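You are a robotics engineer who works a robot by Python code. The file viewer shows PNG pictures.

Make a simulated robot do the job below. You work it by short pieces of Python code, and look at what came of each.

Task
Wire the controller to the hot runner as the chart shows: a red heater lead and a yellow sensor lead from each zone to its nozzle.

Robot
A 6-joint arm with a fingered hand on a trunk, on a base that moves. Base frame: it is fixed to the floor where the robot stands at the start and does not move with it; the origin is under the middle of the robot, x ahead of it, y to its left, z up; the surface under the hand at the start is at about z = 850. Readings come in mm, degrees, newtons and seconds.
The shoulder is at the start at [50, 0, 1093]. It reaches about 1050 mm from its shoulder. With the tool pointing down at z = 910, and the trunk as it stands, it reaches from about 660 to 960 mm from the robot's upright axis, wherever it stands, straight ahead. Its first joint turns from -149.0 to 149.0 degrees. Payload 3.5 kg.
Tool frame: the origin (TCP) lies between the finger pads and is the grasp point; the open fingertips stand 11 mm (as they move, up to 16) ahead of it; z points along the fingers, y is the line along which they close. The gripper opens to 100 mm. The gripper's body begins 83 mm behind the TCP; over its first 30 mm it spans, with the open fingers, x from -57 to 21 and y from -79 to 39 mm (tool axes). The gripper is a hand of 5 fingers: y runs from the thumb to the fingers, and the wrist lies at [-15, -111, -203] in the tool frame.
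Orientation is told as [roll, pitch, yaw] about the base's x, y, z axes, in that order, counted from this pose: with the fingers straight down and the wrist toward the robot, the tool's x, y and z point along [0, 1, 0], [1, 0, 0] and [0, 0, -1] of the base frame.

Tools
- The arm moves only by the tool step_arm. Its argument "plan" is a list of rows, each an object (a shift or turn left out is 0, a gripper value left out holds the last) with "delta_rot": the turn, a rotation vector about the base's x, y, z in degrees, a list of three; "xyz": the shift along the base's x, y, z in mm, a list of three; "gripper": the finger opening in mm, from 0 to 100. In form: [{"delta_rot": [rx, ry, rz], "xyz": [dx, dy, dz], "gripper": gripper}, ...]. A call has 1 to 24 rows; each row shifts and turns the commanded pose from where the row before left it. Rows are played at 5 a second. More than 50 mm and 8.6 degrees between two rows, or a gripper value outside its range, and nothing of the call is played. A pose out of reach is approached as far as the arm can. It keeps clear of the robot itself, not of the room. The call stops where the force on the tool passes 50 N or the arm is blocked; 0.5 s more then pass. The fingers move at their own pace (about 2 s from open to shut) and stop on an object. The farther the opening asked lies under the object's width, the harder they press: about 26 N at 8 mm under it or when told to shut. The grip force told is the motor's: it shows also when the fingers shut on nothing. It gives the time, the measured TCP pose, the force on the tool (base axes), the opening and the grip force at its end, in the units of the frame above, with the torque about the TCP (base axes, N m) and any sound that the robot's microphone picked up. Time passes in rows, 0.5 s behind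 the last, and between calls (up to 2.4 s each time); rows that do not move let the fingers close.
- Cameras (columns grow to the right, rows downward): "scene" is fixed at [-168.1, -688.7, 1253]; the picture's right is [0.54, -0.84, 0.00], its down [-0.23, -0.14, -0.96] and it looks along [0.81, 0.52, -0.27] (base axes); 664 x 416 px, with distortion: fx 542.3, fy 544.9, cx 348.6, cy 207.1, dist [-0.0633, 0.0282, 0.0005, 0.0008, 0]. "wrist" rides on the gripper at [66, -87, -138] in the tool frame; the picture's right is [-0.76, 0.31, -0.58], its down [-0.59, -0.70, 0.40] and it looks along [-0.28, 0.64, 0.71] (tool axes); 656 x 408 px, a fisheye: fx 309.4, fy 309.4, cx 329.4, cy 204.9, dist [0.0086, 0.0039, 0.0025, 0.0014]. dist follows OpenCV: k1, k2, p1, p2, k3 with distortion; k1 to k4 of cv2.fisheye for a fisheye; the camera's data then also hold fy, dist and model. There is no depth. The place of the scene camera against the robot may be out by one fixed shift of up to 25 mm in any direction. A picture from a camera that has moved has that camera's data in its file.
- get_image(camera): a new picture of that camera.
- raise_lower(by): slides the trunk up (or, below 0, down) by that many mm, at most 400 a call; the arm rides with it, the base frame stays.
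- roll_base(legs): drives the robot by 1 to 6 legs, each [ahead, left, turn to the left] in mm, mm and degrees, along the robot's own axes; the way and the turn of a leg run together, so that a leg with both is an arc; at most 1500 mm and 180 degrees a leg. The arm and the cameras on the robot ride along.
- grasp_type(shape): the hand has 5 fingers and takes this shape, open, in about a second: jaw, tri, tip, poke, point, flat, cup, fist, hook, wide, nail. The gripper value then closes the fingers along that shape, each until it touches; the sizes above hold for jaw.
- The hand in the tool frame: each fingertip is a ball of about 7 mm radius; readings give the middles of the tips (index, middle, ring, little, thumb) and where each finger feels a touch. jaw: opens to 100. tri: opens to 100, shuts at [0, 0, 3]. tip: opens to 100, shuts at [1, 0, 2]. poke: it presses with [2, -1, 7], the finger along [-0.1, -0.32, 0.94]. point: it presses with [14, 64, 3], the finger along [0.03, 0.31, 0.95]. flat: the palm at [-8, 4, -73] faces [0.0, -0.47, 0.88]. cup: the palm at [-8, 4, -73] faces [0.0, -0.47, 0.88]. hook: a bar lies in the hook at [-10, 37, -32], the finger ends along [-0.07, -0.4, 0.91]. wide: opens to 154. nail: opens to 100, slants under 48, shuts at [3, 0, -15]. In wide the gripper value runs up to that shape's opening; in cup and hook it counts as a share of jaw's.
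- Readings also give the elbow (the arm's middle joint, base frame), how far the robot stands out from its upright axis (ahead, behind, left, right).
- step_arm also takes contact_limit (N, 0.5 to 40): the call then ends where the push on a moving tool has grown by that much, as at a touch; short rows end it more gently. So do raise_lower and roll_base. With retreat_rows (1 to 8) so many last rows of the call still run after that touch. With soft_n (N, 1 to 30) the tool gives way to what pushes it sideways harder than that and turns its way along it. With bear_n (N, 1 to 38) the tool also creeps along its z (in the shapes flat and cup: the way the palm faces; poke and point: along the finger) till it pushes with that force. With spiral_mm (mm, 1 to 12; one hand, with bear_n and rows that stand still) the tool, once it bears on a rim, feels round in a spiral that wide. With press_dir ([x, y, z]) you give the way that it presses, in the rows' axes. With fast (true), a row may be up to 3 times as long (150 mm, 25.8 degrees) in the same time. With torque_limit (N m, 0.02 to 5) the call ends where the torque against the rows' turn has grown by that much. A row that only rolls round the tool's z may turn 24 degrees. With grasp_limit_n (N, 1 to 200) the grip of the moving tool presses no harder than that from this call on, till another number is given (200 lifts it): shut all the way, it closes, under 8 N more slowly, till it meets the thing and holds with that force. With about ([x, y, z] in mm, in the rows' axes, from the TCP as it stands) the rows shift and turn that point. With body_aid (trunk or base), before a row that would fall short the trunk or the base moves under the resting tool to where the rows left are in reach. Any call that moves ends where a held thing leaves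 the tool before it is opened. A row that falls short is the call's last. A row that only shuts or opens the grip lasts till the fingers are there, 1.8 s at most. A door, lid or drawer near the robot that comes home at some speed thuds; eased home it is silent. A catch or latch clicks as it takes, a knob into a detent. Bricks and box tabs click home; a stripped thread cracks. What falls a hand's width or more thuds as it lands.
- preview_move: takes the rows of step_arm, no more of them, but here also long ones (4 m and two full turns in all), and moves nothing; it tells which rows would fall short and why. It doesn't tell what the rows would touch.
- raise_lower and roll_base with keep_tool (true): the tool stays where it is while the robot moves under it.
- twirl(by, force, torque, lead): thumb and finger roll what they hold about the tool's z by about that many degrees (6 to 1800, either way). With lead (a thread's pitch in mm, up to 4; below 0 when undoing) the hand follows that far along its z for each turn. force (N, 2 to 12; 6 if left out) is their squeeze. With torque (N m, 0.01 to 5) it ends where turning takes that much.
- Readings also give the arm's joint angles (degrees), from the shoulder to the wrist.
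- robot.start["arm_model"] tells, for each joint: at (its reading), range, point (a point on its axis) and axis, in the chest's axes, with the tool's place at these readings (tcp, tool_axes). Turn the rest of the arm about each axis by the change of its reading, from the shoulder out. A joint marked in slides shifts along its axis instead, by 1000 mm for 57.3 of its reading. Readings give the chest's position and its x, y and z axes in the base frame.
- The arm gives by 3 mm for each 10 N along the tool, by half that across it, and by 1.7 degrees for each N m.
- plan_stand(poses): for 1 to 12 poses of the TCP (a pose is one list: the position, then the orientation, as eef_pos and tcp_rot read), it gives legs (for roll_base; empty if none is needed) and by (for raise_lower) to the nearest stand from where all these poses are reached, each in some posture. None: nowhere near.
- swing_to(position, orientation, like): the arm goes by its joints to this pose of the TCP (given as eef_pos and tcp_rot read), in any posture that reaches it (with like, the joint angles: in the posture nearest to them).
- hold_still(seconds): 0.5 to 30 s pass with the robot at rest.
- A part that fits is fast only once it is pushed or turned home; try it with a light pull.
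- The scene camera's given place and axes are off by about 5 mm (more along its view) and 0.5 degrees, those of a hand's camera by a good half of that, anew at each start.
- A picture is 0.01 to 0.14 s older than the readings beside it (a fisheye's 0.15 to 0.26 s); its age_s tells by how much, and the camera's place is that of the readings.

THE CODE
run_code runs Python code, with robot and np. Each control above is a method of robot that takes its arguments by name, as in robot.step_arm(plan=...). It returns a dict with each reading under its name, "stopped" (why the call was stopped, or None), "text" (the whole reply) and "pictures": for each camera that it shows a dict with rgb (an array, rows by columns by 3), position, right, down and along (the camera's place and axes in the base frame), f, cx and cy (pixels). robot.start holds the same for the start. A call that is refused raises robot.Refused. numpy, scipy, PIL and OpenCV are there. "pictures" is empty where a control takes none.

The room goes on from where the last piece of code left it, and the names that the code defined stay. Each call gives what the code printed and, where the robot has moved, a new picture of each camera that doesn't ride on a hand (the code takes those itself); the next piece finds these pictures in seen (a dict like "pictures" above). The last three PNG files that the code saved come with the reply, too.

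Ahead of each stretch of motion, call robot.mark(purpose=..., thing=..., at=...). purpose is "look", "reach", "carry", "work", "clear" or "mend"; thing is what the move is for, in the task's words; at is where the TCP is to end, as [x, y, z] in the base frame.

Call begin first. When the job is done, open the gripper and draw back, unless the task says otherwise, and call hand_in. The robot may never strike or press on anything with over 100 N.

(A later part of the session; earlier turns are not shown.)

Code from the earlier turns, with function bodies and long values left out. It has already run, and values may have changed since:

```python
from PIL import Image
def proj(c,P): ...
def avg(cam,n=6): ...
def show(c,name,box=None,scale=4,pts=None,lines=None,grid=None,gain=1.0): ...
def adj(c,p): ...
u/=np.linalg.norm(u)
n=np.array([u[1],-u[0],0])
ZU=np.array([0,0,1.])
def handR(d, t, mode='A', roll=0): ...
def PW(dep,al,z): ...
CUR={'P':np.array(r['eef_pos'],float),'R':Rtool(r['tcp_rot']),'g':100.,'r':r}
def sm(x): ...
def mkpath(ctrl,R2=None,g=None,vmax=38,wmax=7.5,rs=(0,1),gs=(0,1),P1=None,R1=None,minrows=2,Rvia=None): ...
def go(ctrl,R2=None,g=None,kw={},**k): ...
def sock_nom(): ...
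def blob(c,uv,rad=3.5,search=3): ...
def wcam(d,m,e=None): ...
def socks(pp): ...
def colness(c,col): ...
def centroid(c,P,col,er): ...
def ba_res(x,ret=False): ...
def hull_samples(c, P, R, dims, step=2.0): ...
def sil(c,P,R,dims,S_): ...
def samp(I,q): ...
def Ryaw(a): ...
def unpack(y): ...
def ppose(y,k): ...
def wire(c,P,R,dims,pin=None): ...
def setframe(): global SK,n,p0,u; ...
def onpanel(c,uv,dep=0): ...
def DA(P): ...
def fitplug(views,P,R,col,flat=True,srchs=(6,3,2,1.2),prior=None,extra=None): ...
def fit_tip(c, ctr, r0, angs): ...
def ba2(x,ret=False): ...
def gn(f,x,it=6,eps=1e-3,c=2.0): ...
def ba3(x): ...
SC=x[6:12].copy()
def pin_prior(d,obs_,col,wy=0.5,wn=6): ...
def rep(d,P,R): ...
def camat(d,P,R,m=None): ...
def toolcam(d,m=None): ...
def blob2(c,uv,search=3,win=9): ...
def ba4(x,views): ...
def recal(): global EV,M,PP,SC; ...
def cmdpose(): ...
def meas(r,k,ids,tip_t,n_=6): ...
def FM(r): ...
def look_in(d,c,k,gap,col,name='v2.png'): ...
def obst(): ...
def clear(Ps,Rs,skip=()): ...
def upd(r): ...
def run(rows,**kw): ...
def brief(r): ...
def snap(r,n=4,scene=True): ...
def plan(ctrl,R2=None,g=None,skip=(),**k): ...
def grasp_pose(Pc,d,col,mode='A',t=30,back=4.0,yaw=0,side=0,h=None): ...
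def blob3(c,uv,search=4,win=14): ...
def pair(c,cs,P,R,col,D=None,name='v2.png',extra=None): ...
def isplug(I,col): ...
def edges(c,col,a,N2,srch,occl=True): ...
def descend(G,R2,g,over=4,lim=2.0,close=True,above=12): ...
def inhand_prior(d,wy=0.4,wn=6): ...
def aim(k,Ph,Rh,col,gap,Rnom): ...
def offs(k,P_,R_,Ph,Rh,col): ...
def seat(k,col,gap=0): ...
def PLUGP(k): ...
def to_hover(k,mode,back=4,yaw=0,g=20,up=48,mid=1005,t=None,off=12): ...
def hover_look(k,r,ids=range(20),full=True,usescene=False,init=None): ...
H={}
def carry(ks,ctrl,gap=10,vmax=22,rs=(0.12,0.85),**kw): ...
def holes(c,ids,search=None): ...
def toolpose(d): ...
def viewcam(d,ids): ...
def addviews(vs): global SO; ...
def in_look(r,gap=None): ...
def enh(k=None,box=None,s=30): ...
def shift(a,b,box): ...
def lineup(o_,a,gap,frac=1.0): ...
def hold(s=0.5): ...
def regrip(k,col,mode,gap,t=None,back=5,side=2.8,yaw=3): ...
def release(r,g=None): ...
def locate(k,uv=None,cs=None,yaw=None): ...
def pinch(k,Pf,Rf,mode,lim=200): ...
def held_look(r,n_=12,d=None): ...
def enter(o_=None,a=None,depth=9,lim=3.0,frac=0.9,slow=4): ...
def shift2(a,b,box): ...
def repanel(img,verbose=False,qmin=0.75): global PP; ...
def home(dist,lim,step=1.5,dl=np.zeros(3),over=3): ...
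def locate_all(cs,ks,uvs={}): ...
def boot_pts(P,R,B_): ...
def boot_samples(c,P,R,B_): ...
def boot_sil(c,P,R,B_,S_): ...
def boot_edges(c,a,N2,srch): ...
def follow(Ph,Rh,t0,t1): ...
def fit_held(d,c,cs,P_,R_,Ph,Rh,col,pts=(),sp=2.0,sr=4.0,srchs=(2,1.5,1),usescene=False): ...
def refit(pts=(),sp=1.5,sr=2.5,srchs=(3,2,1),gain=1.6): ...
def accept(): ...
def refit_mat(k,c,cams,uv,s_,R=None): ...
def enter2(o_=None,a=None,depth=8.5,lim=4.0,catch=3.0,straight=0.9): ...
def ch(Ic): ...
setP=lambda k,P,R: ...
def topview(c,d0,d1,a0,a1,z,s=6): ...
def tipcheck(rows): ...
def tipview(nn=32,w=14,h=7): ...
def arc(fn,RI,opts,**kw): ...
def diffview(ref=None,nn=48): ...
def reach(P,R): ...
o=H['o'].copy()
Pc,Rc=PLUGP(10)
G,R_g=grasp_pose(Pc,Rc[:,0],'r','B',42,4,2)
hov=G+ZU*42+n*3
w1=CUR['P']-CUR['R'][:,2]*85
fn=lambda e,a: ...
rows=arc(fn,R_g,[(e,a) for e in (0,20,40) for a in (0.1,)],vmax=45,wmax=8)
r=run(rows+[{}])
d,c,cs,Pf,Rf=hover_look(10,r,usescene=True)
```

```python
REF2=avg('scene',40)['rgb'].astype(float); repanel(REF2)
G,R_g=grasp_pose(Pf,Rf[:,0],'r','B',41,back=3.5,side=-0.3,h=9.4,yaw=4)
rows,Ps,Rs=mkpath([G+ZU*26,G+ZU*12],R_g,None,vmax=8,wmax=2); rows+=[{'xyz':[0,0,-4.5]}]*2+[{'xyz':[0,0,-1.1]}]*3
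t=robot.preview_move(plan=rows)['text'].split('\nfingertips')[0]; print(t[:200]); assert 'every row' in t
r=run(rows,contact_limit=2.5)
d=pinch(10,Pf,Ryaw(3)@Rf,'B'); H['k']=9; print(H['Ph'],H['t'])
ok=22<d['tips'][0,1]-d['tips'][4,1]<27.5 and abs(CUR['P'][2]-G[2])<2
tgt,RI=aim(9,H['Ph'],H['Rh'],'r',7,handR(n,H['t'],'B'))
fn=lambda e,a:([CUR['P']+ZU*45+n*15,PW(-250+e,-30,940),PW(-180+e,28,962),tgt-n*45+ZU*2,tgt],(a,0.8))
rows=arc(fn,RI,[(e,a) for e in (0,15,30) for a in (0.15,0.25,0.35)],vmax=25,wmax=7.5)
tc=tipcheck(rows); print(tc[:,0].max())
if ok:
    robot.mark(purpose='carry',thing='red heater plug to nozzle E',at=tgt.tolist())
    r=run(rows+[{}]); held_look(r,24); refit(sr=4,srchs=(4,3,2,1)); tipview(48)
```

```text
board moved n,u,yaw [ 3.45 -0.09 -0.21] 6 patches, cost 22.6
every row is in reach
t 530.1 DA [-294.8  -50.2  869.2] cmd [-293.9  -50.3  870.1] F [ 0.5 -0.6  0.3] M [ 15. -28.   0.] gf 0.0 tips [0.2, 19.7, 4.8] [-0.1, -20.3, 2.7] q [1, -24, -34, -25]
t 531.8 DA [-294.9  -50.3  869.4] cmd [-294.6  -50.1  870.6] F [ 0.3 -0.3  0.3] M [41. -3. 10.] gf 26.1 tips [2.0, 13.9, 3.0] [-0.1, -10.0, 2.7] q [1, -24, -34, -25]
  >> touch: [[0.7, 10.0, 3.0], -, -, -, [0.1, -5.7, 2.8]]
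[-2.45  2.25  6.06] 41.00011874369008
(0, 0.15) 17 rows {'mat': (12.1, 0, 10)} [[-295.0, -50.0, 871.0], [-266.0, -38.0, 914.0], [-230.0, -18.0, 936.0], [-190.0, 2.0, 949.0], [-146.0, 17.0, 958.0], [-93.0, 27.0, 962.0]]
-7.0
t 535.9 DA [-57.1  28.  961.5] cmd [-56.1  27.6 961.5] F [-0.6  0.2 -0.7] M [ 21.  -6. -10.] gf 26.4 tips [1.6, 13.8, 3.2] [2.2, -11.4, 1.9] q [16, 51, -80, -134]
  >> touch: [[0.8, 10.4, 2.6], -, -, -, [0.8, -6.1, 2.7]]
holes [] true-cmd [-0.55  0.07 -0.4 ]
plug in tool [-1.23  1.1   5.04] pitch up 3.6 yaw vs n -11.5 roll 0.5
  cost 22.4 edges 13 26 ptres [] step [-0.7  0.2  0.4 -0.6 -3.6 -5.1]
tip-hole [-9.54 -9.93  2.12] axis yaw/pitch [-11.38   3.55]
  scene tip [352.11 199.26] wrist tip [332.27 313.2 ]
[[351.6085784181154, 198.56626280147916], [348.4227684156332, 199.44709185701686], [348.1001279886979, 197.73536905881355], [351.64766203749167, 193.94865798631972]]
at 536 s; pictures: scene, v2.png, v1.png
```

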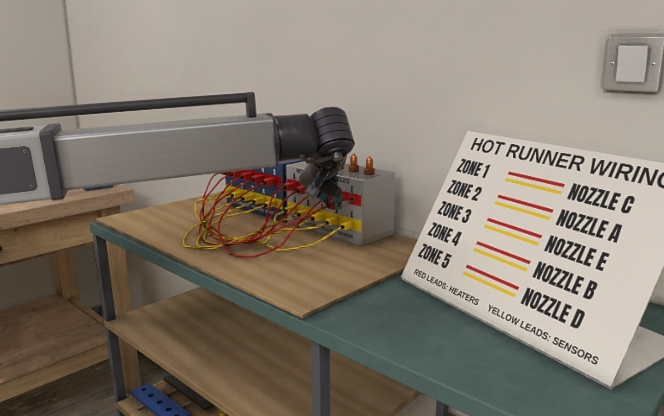

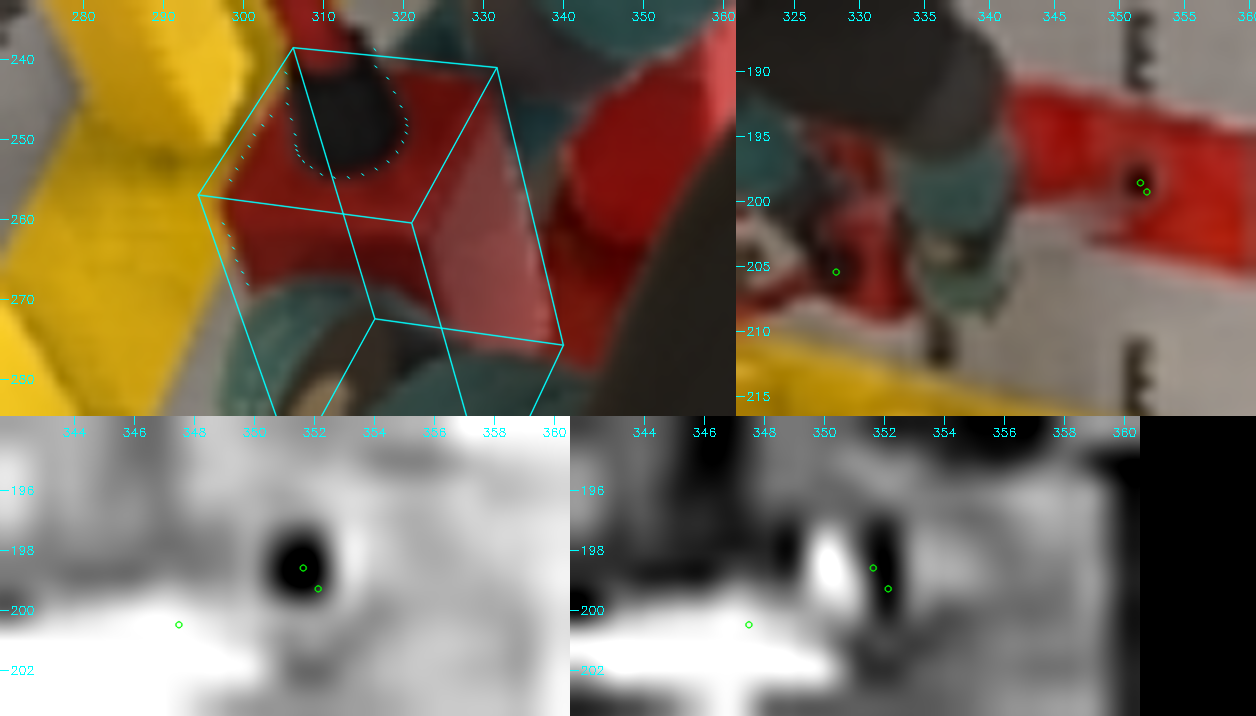

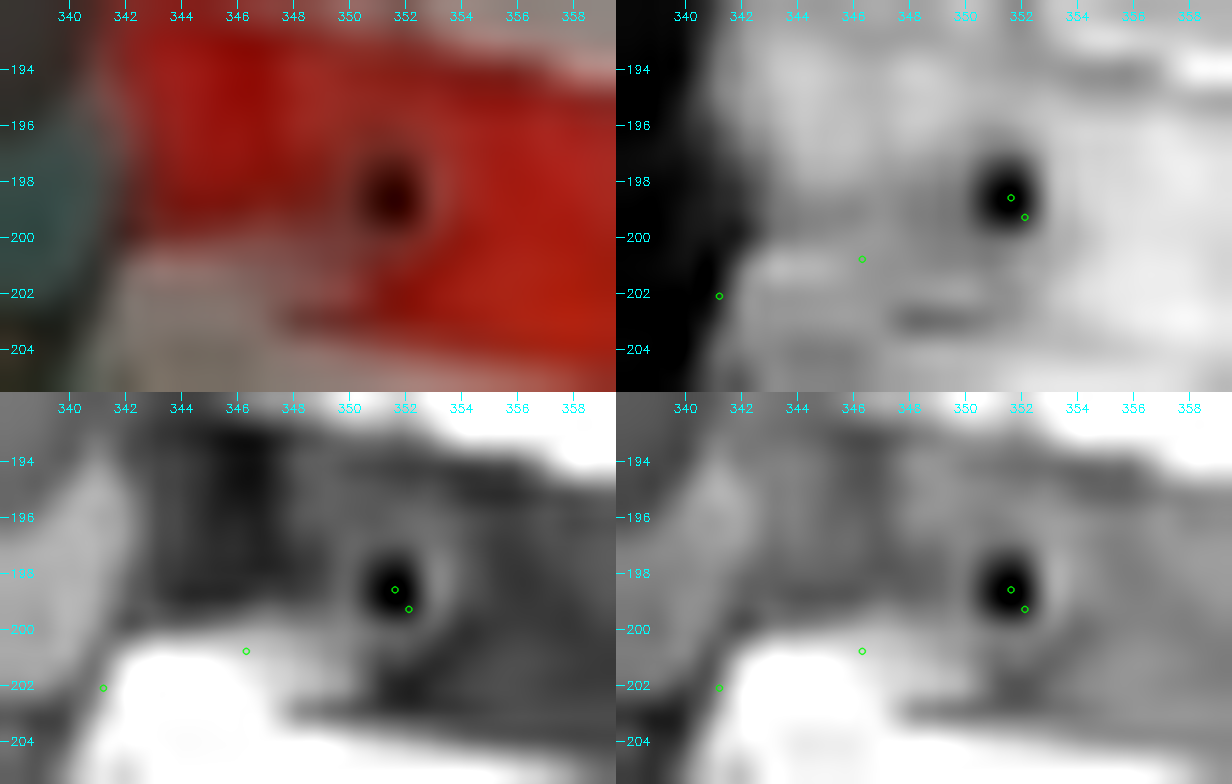

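```python
REF3=avg('scene',8)['rgb'].astype(float); accept()
dl=u*7.0+ZU*0.4+n*5.6
robot.mark(purpose='work',thing='red heater plug into nozzle E',at=(CUR['P']+dl+n*33).tolist())
r=run([{'xyz':(dl/3).tolist()}]*3+[{},{}]); held_look(r,24); refit(sr=4,srchs=(4,3,2,1)); tipview(48)
```

```text
t 537.0 DA [-50.2  33.8 960.7] cmd [-50.9  34.5 961.6] F [ 0.3 -0.5 -0.2] M [ 3. 41. 20.] gf 26.2 tips [1.2, 13.0, 3.0] [0.6, -11.0, 2.0] q [17, 51, -79, -134]
  >> touch: [[0.9, 9.6, 3.4], -, -, -, [0.0, -5.7, 1.9]]
holes [] true-cmd [ 0.15 -0.47 -0.37]
plug in tool [-2.41  1.    5.26] pitch up 4.8 yaw vs n -7.1 roll -4.9
  cost 19.7 edges 14 24 ptres [] step [ 0.3 -0.1 -0.1 -5.2  0.5  1.9]
tip-hole [-2.12 -0.43  3.82] axis yaw/pitch [-7.08  4.8 ]
  scene tip [351.1  197.03] wrist tip [336.27 310.48]
[[351.6085784181154, 198.56626280147916], [348.4227684156332, 199.44709185701686], [348.1001279886979, 197.73536905881355], [351.64766203749167, 193.94865798631972]]
at 537 s; pictures: scene, v2.png, v1.png
```

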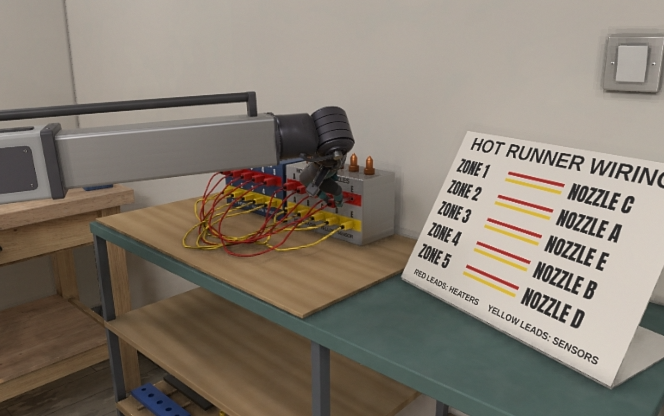

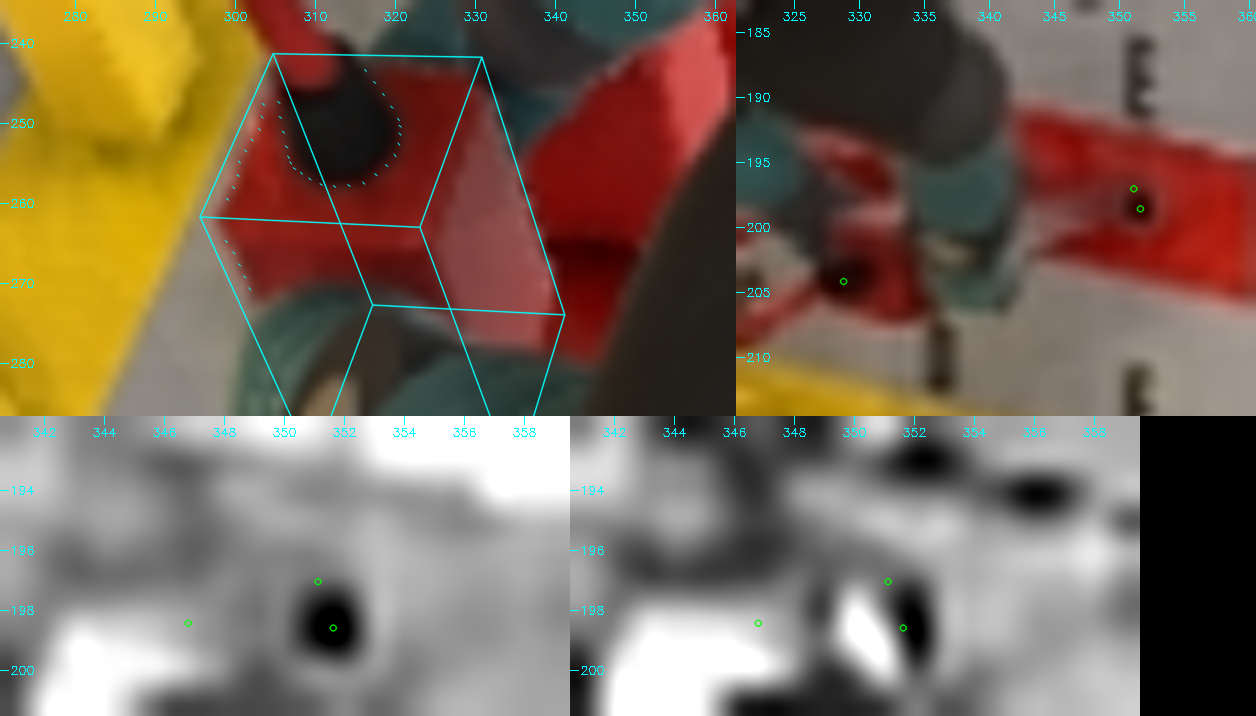

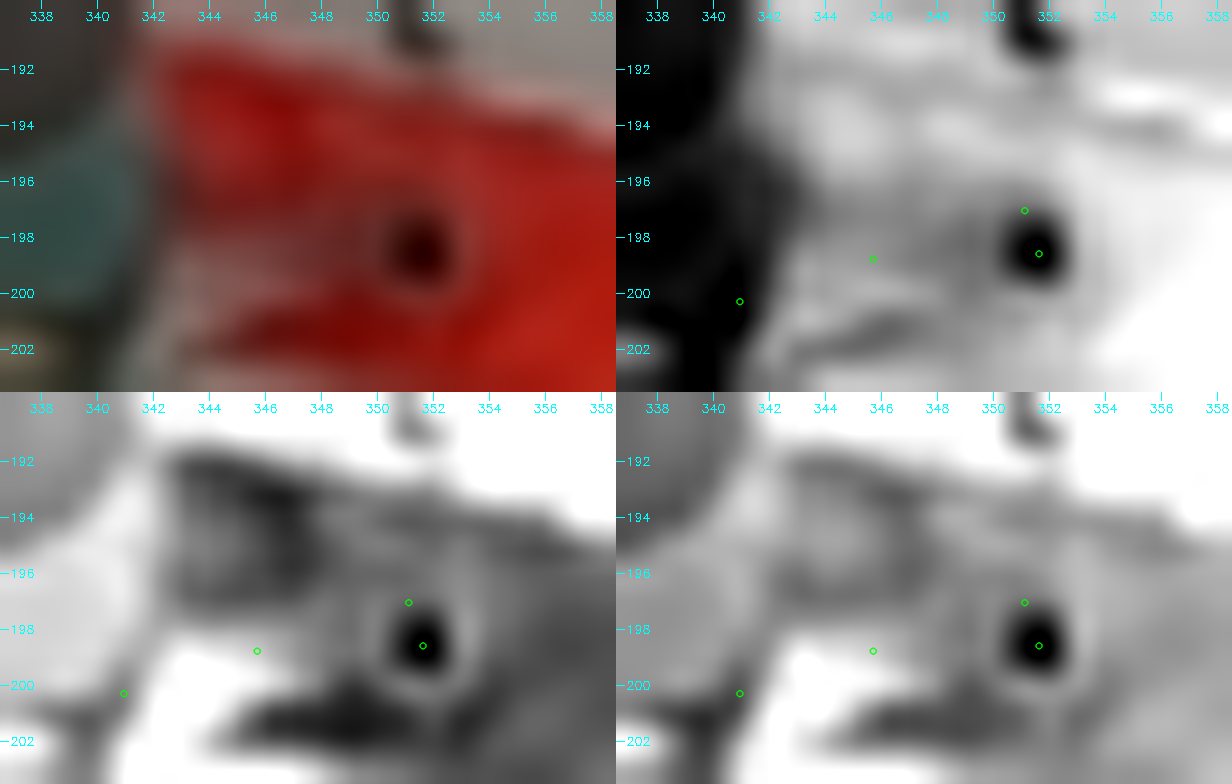

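```python
cs=adj(avg('scene',64),SC); I1=cs['rgb'].astype(float); out=[]
P=H['P']+H['R']@H['Ph1']; R=H['R']@H['Rh1']; T=P+R[:,0]*43.85; pts=proj(cs,[T,T-R[:,0]*15,SK[9]]); box=(341,192,357,205)
for I0 in (H['ref']['s']['rgb'].astype(float),REF2):
    g=I1[195:203,354:360].mean((0,1))/I0[195:203,354:360].mean((0,1)); D=I1-I0*g; row=[]
    for D_ in (D@[.299,.587,.114],D[...,0],D[...,1]):
        row.append(show(dict(cs,rgb=np.repeat((128+D_*(6 if I0 is not REF2 else 3.5))[...,None],3,2)),None,box,28,grid=2,pts=pts))
    out.append(np.hstack(row)); print(np.arange(345,355)); print((D@[.299,.587,.114])[195:202,345:355].round(0))
Image.fromarray(np.vstack(out)).save('v1.png')
```

```text
[345 346 347 348 349 350 351 352 353 354]
[[  6.   4.  -1.  -6.  -4.   0.   1.   1.   5.   6.]
 [  0.  -2.  -5.  -9.  -7.  -5.  -3.  -2.   1.   1.]
 [ -3.  -2.   1.   1.  -3.  -4.  -4.  -2.  -1.   1.]
 [ 12.  12.  10.   5.  -2.  -2.  -3.  -3.  -3.  -3.]
 [ 25.  19.   5.   2.  -3.  -4.  -0.  -1.  -4.  -4.]
 [ 13.   6.  -5. -11. -19. -13.   1.   1.  -0.  -2.]
 [-24. -35. -35. -31. -27. -20.  -6.  -1.  -3.  -3.]]
[345 346 347 348 349 350 351 352 353 354]
[[  7.  -0.  -6.  -7.  -5.  -2.  -2.  -2.   2.   2.]
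 [  1.  -1.  -7. -10.  -9.  -8.  -7.  -5.   0.   2.]
 [ -3.  -0.  -3.  -4.  -8.  -8.  -6.  -4.  -2.   2.]
 [  7.   8.   3.  -2.  -8. -10.  -4.  -5.  -4.  -1.]
 [ 18.  15.   5.   0.  -4.  -7.  -3.  -1.  -5.  -3.]
 [ 23.  21.  10.   1.  -9.  -8.  -7.  -4.  -5.  -4.]
 [ 13.  -5. -10.  -9. -10.  -9.  -7.  -4.  -8.  -5.]]
at 537 s; pictures: v1.png
```

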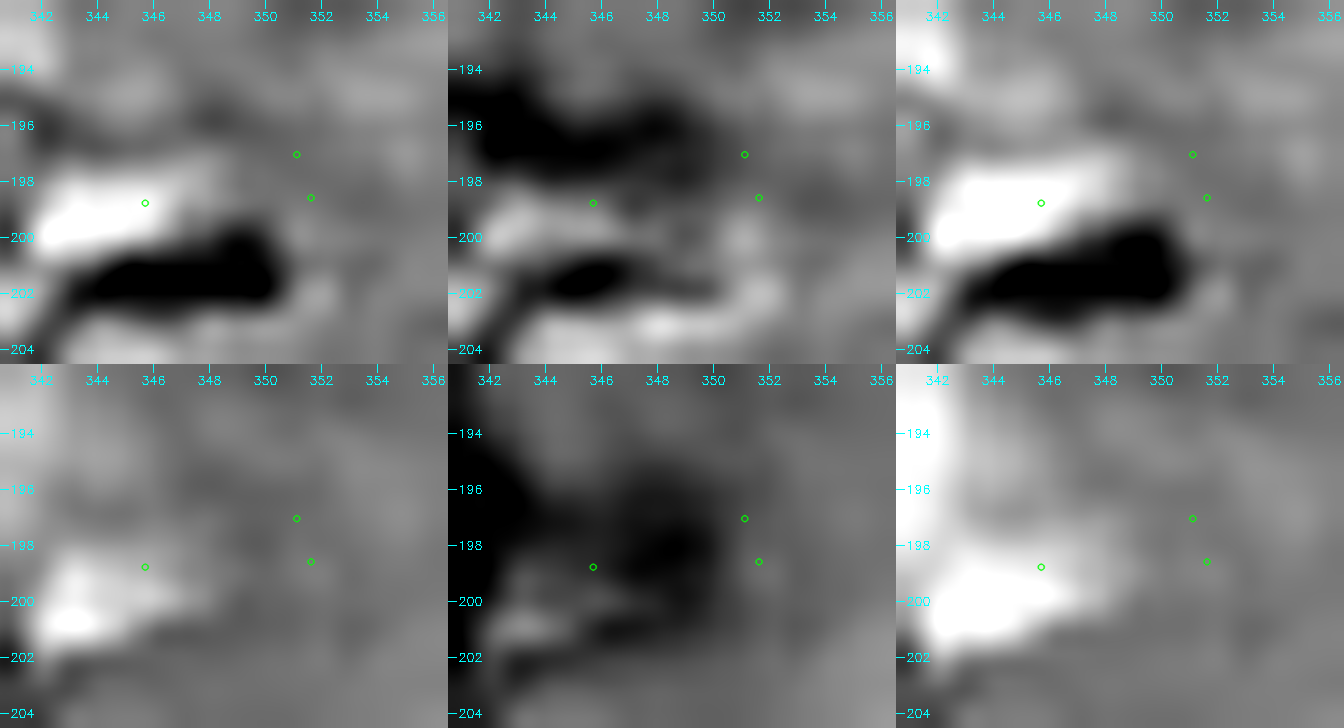

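```python
a_=n-u*0.05+ZU*0.03
r=enter2([-2.4,2.5,0.9],a=a_,depth=13,lim=4.5); r=hold(); in_look(r)
```

```text
t 539.4 DA [-35.2  29.6 961.7] cmd [-35.3  30.  961.9] F [-3.7 -0.9 -1.4] M [-12.   8. -30.] gf 26.3 tips [1.2, 13.0, 3.0] [0.6, -11.0, 2.0] q [18, 51, -79, -134]
  >> touch: [[0.8, 10.4, 3.2], -, -, -, [0.3, -6.3, 1.3]]
t 539.9 DA [-35.3  29.5 961.9] cmd [-35.1  30.  962. ] F [-3.3 -0.1 -0.1] M [  2. -10.  30.] gf 26.1 tips [1.2, 13.0, 3.0] [0.6, -11.0, 2.0] q [18, 51, -79, -134]
  >> touch: [[0.6, 9.9, 2.8], -, -, -, [0.2, -5.6, 1.1]]
holes 0 gap by hand 17.1 body off axis [0.54 0.39]
at 540 s; pictures: scene, v2.png
```

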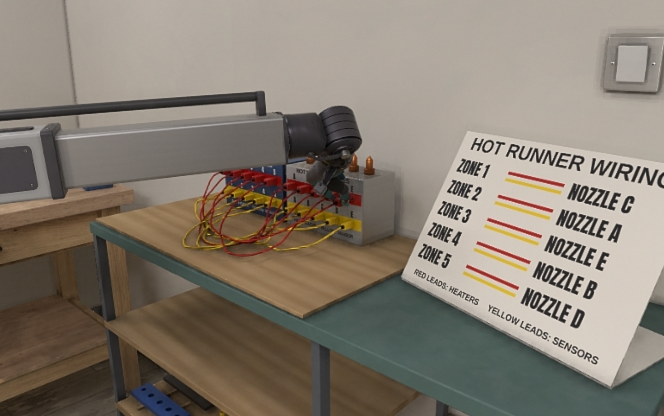

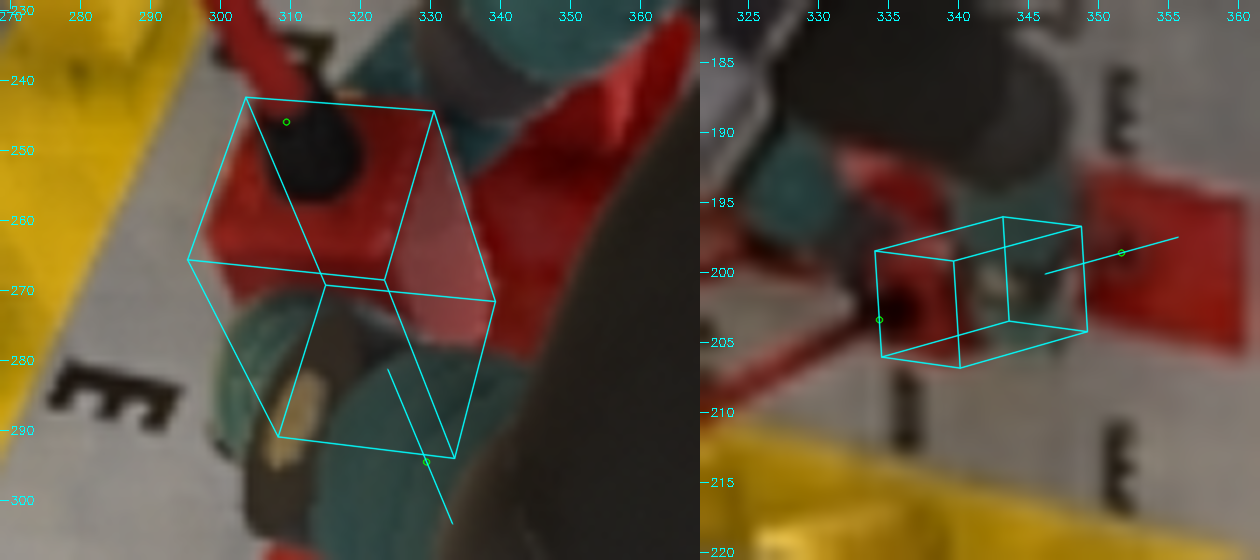

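```python
print(robot.preview_move(plan=[{'xyz':(n*23.5).tolist()}])['text'][:120])
r=home(23.5,19,step=1.8,dl=-u*0.6-ZU*0.1,over=3)
if 'snap' in r['text']:
    r=release(r); in_look(r,0)
else:
    r=hold(); in_look(r)
```

```text
every row is in reach
fingertips at the last pose, as now bent (base frame): [[752.0, -96.0, 959.0], [720.0, -118.0, 100
t 542.7 DA [-15.3  29.1 961.8] cmd [-11.8  29.5 962. ] F [-11.9   0.8   0. ] M [-2. 71. 60.] gf 25.8 tips [1.2, 13.0, 3.0] [1.5, -11.6, 1.7] q [19, 51, -79, -133]
  >> touch: [[0.4, 9.2, 2.8], -, -, -, [0.4, -7.4, 1.4]]
  >> heard: snap
t 544.8 DA [-18.2  27.2 961.3] cmd [-18.2  29.3 960.7] F [ 0.5  0.6 -0.1] M [41. -3. 10.] gf 0.0 tips [0.2, 20.9, 3.4] [-0.8, -21.2, 1.8] q [18, 51, -79, -134]
holes 0 gap by hand -0.5 body off axis [-0.53 -0.19]
at 545 s; pictures: scene, v2.png
```

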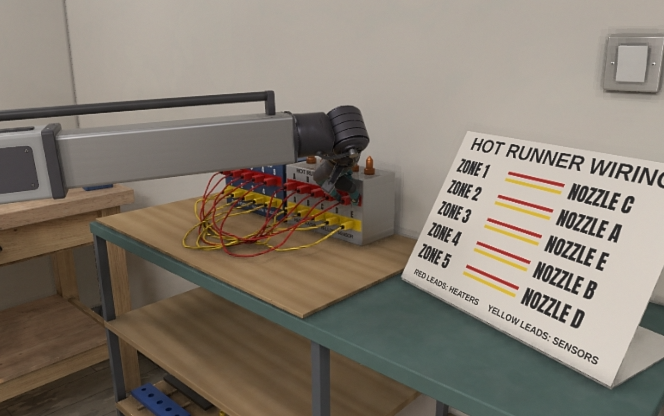

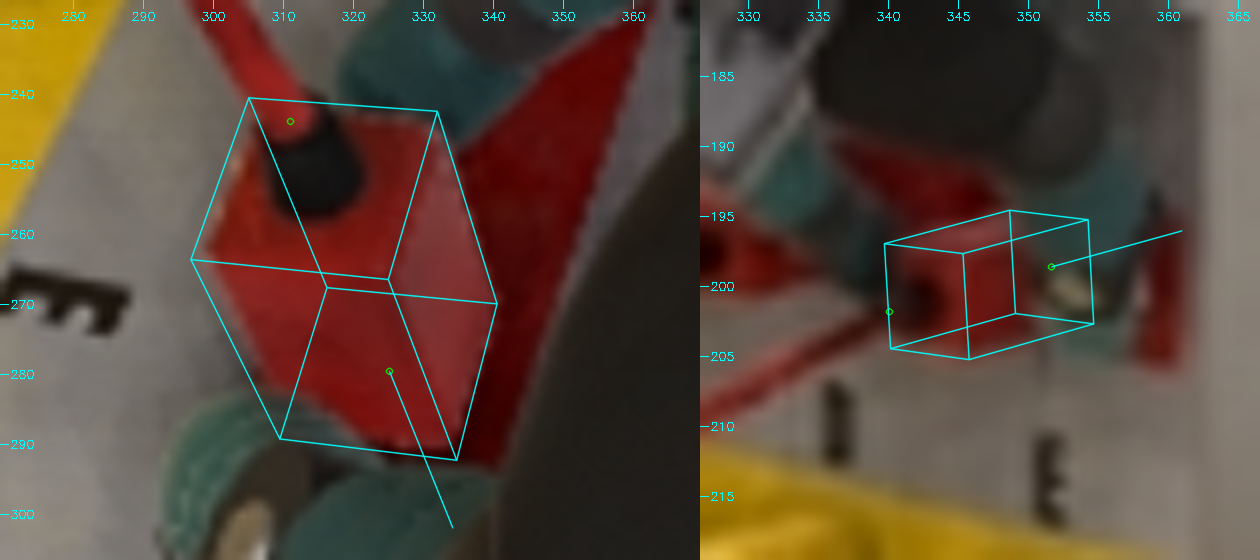

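```python
end=PW(-170,90,1085); w1=CUR['P']-CUR['R'][:,2]*85
rows,Ps,Rs=mkpath([w1,end],None,None,vmax=35)
for row in rows[2:]: row['gripper']=70.
print(robot.preview_move(plan=rows)['text'][:60],clear(Ps[1:],Rs[1:]))
robot.mark(purpose='clear',thing='the finished wiring',at=end.tolist())
r=run(rows+[{},{}]); r=hold()
d=snap(r,n=24); cs=adj(avg('scene',40),SC); repanel(cs['rgb'].astype(float))
c,P_,R_,hs=viewcam(d,[])
Image.fromarray(show(cs,None,(170,140,380,275),7,gain=1.25)).save('v1.png')
boots=[SK[k]-n*30.5 for k in range(20)]
Image.fromarray(show(cs,None,(212,160,366,234),10,gain=1.4,pts=proj(cs,boots))).save('v2.png')
Image.fromarray(show(c,None,(0,0,656,408),2.4,gain=1.3,pts=proj(c,boots))).save('v3.png')
```

```text
every row is in reach
fingertips at the last pose, as now be {'box': (15.3, 0, 1), 'p8': (13.4, 0, 0), 'p9': (-0.5, 0, 1)}
t 547.3 DA [-171.5   89.  1086.9] cmd [-170.9   89.4 1086.3] F [-0.2  0.1  0.2] M [-45.  23.   0.] gf 0.0 tips [0.6, 40.5, 3.3] [0.1, -43.4, 3.0] q [10, 50, -87, -125]
t 547.8 DA [-171.4   89.  1086.9] cmd [-170.9   89.4 1086.3] F [0.1 0.3 0. ] M [  3. -20.  40.] gf 0.1 tips [0.6, 40.5, 3.3] [0.1, -43.4, 3.0] q [10, 50, -87, -125]
board moved n,u,yaw [ 3.73 -0.05 -0.2 ] 6 patches, cost 16.6
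at 548 s; pictures: scene, v1.png, v2.png, v3.png
```

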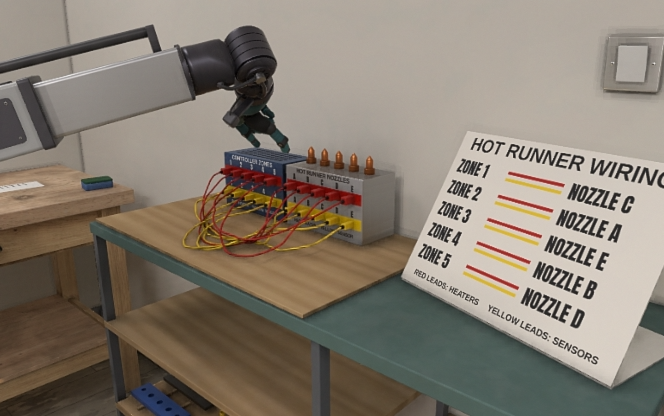

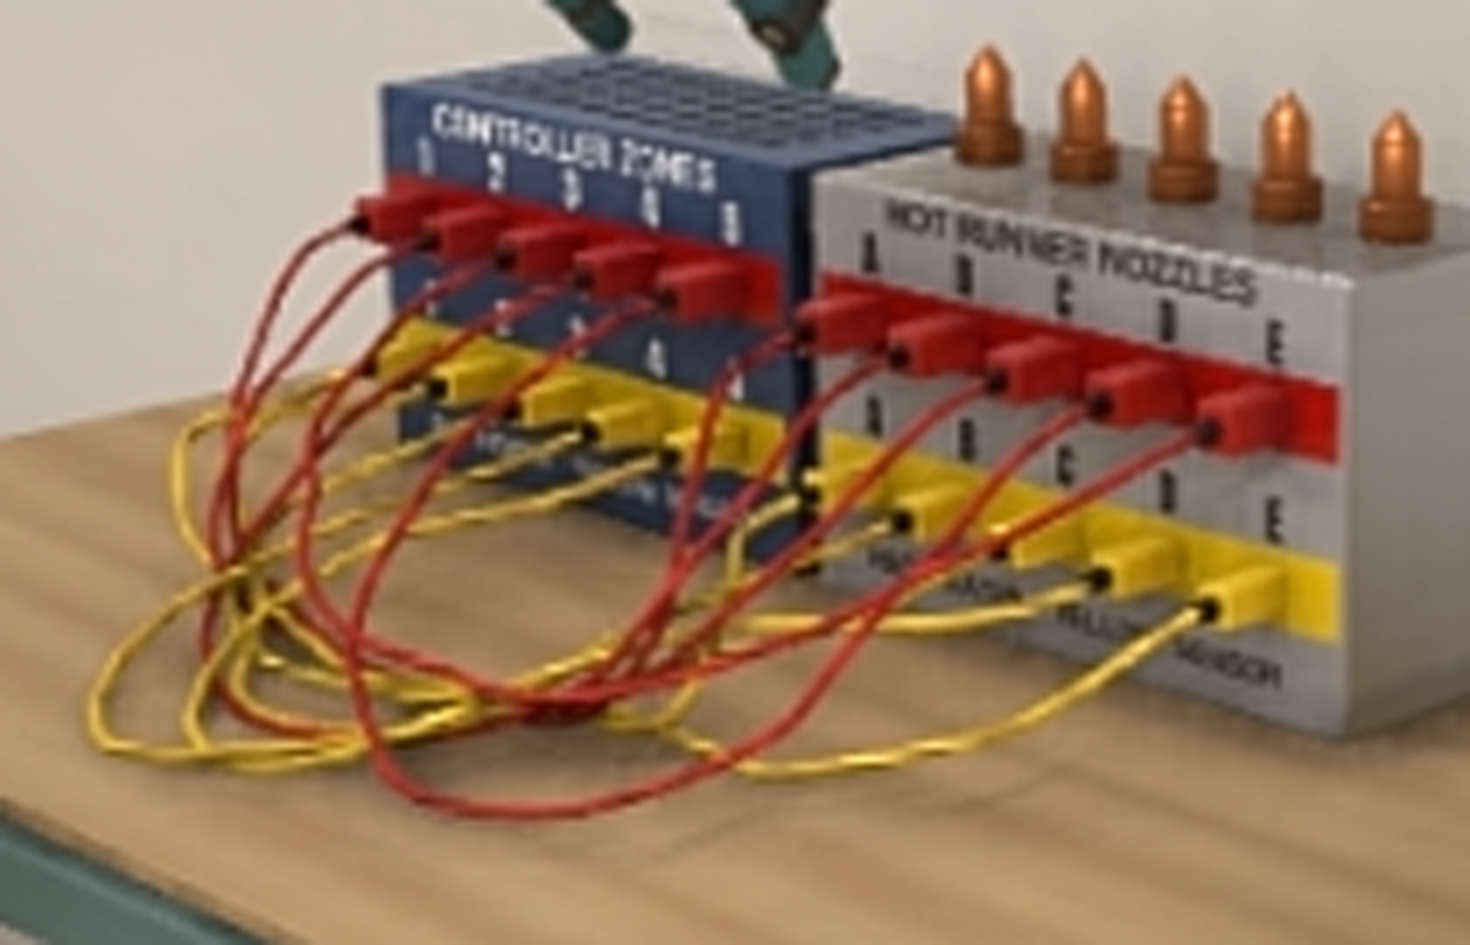

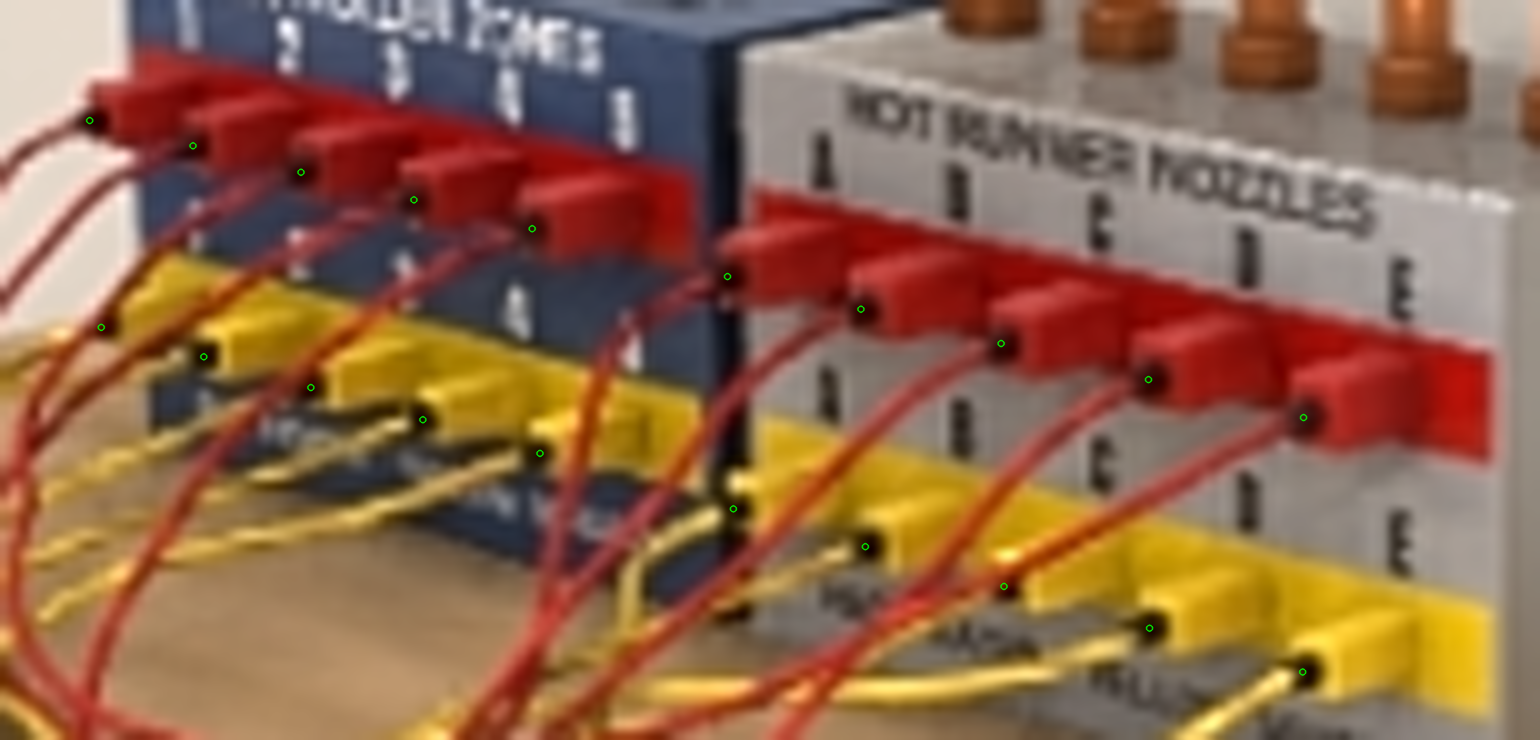

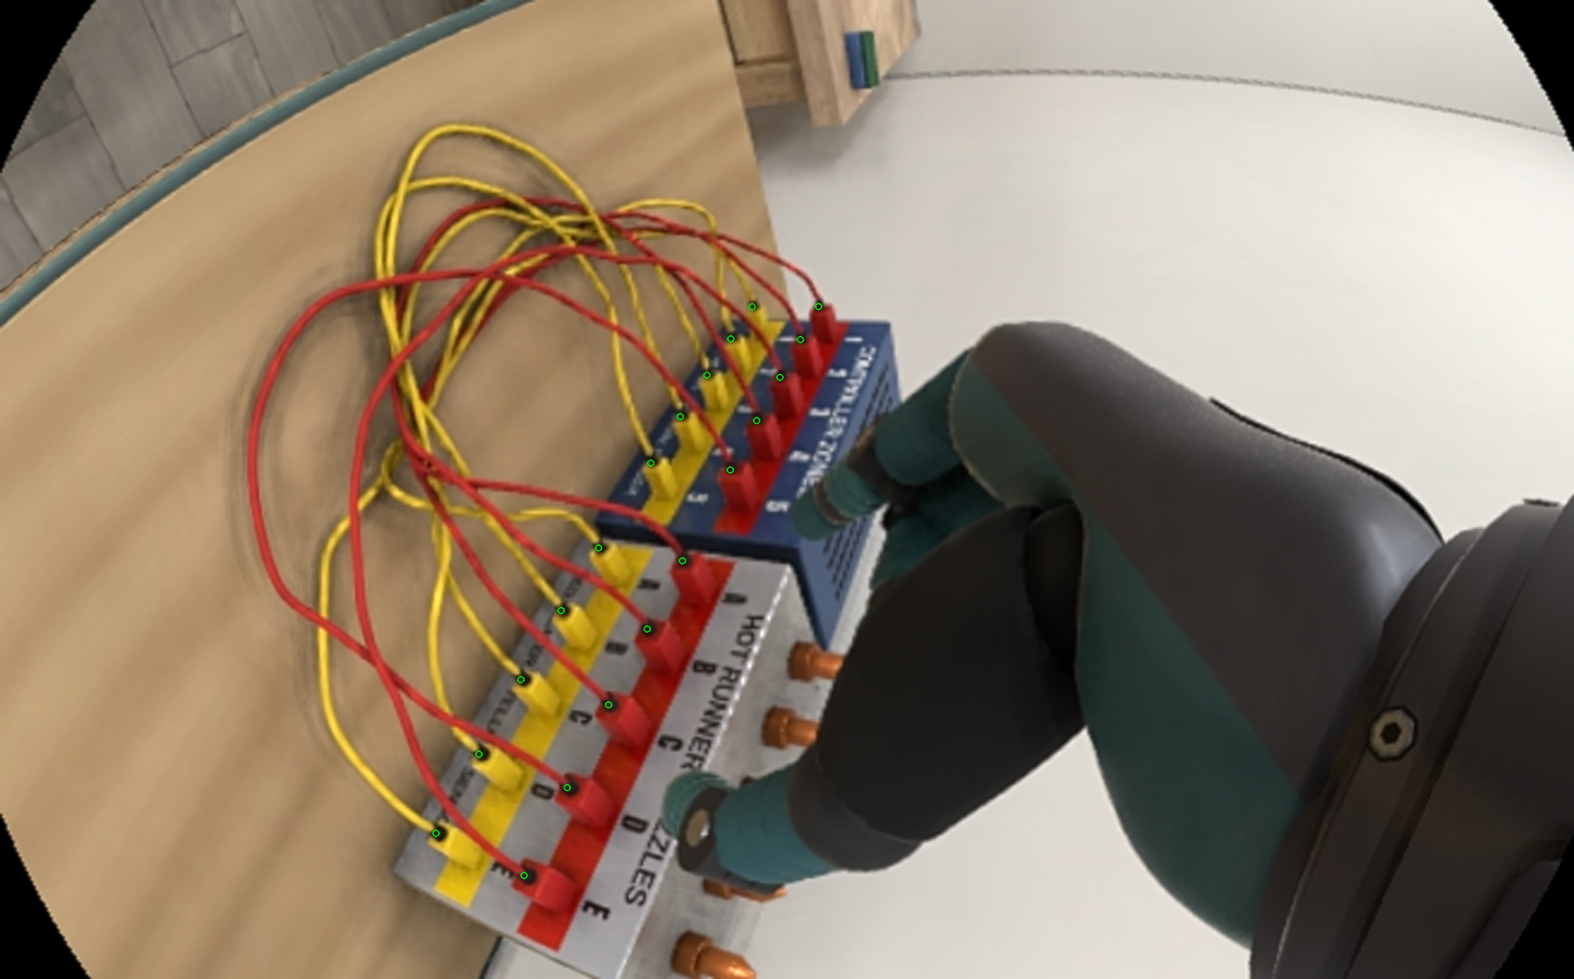

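Request:
hand_in()

```text
Handed in.
```

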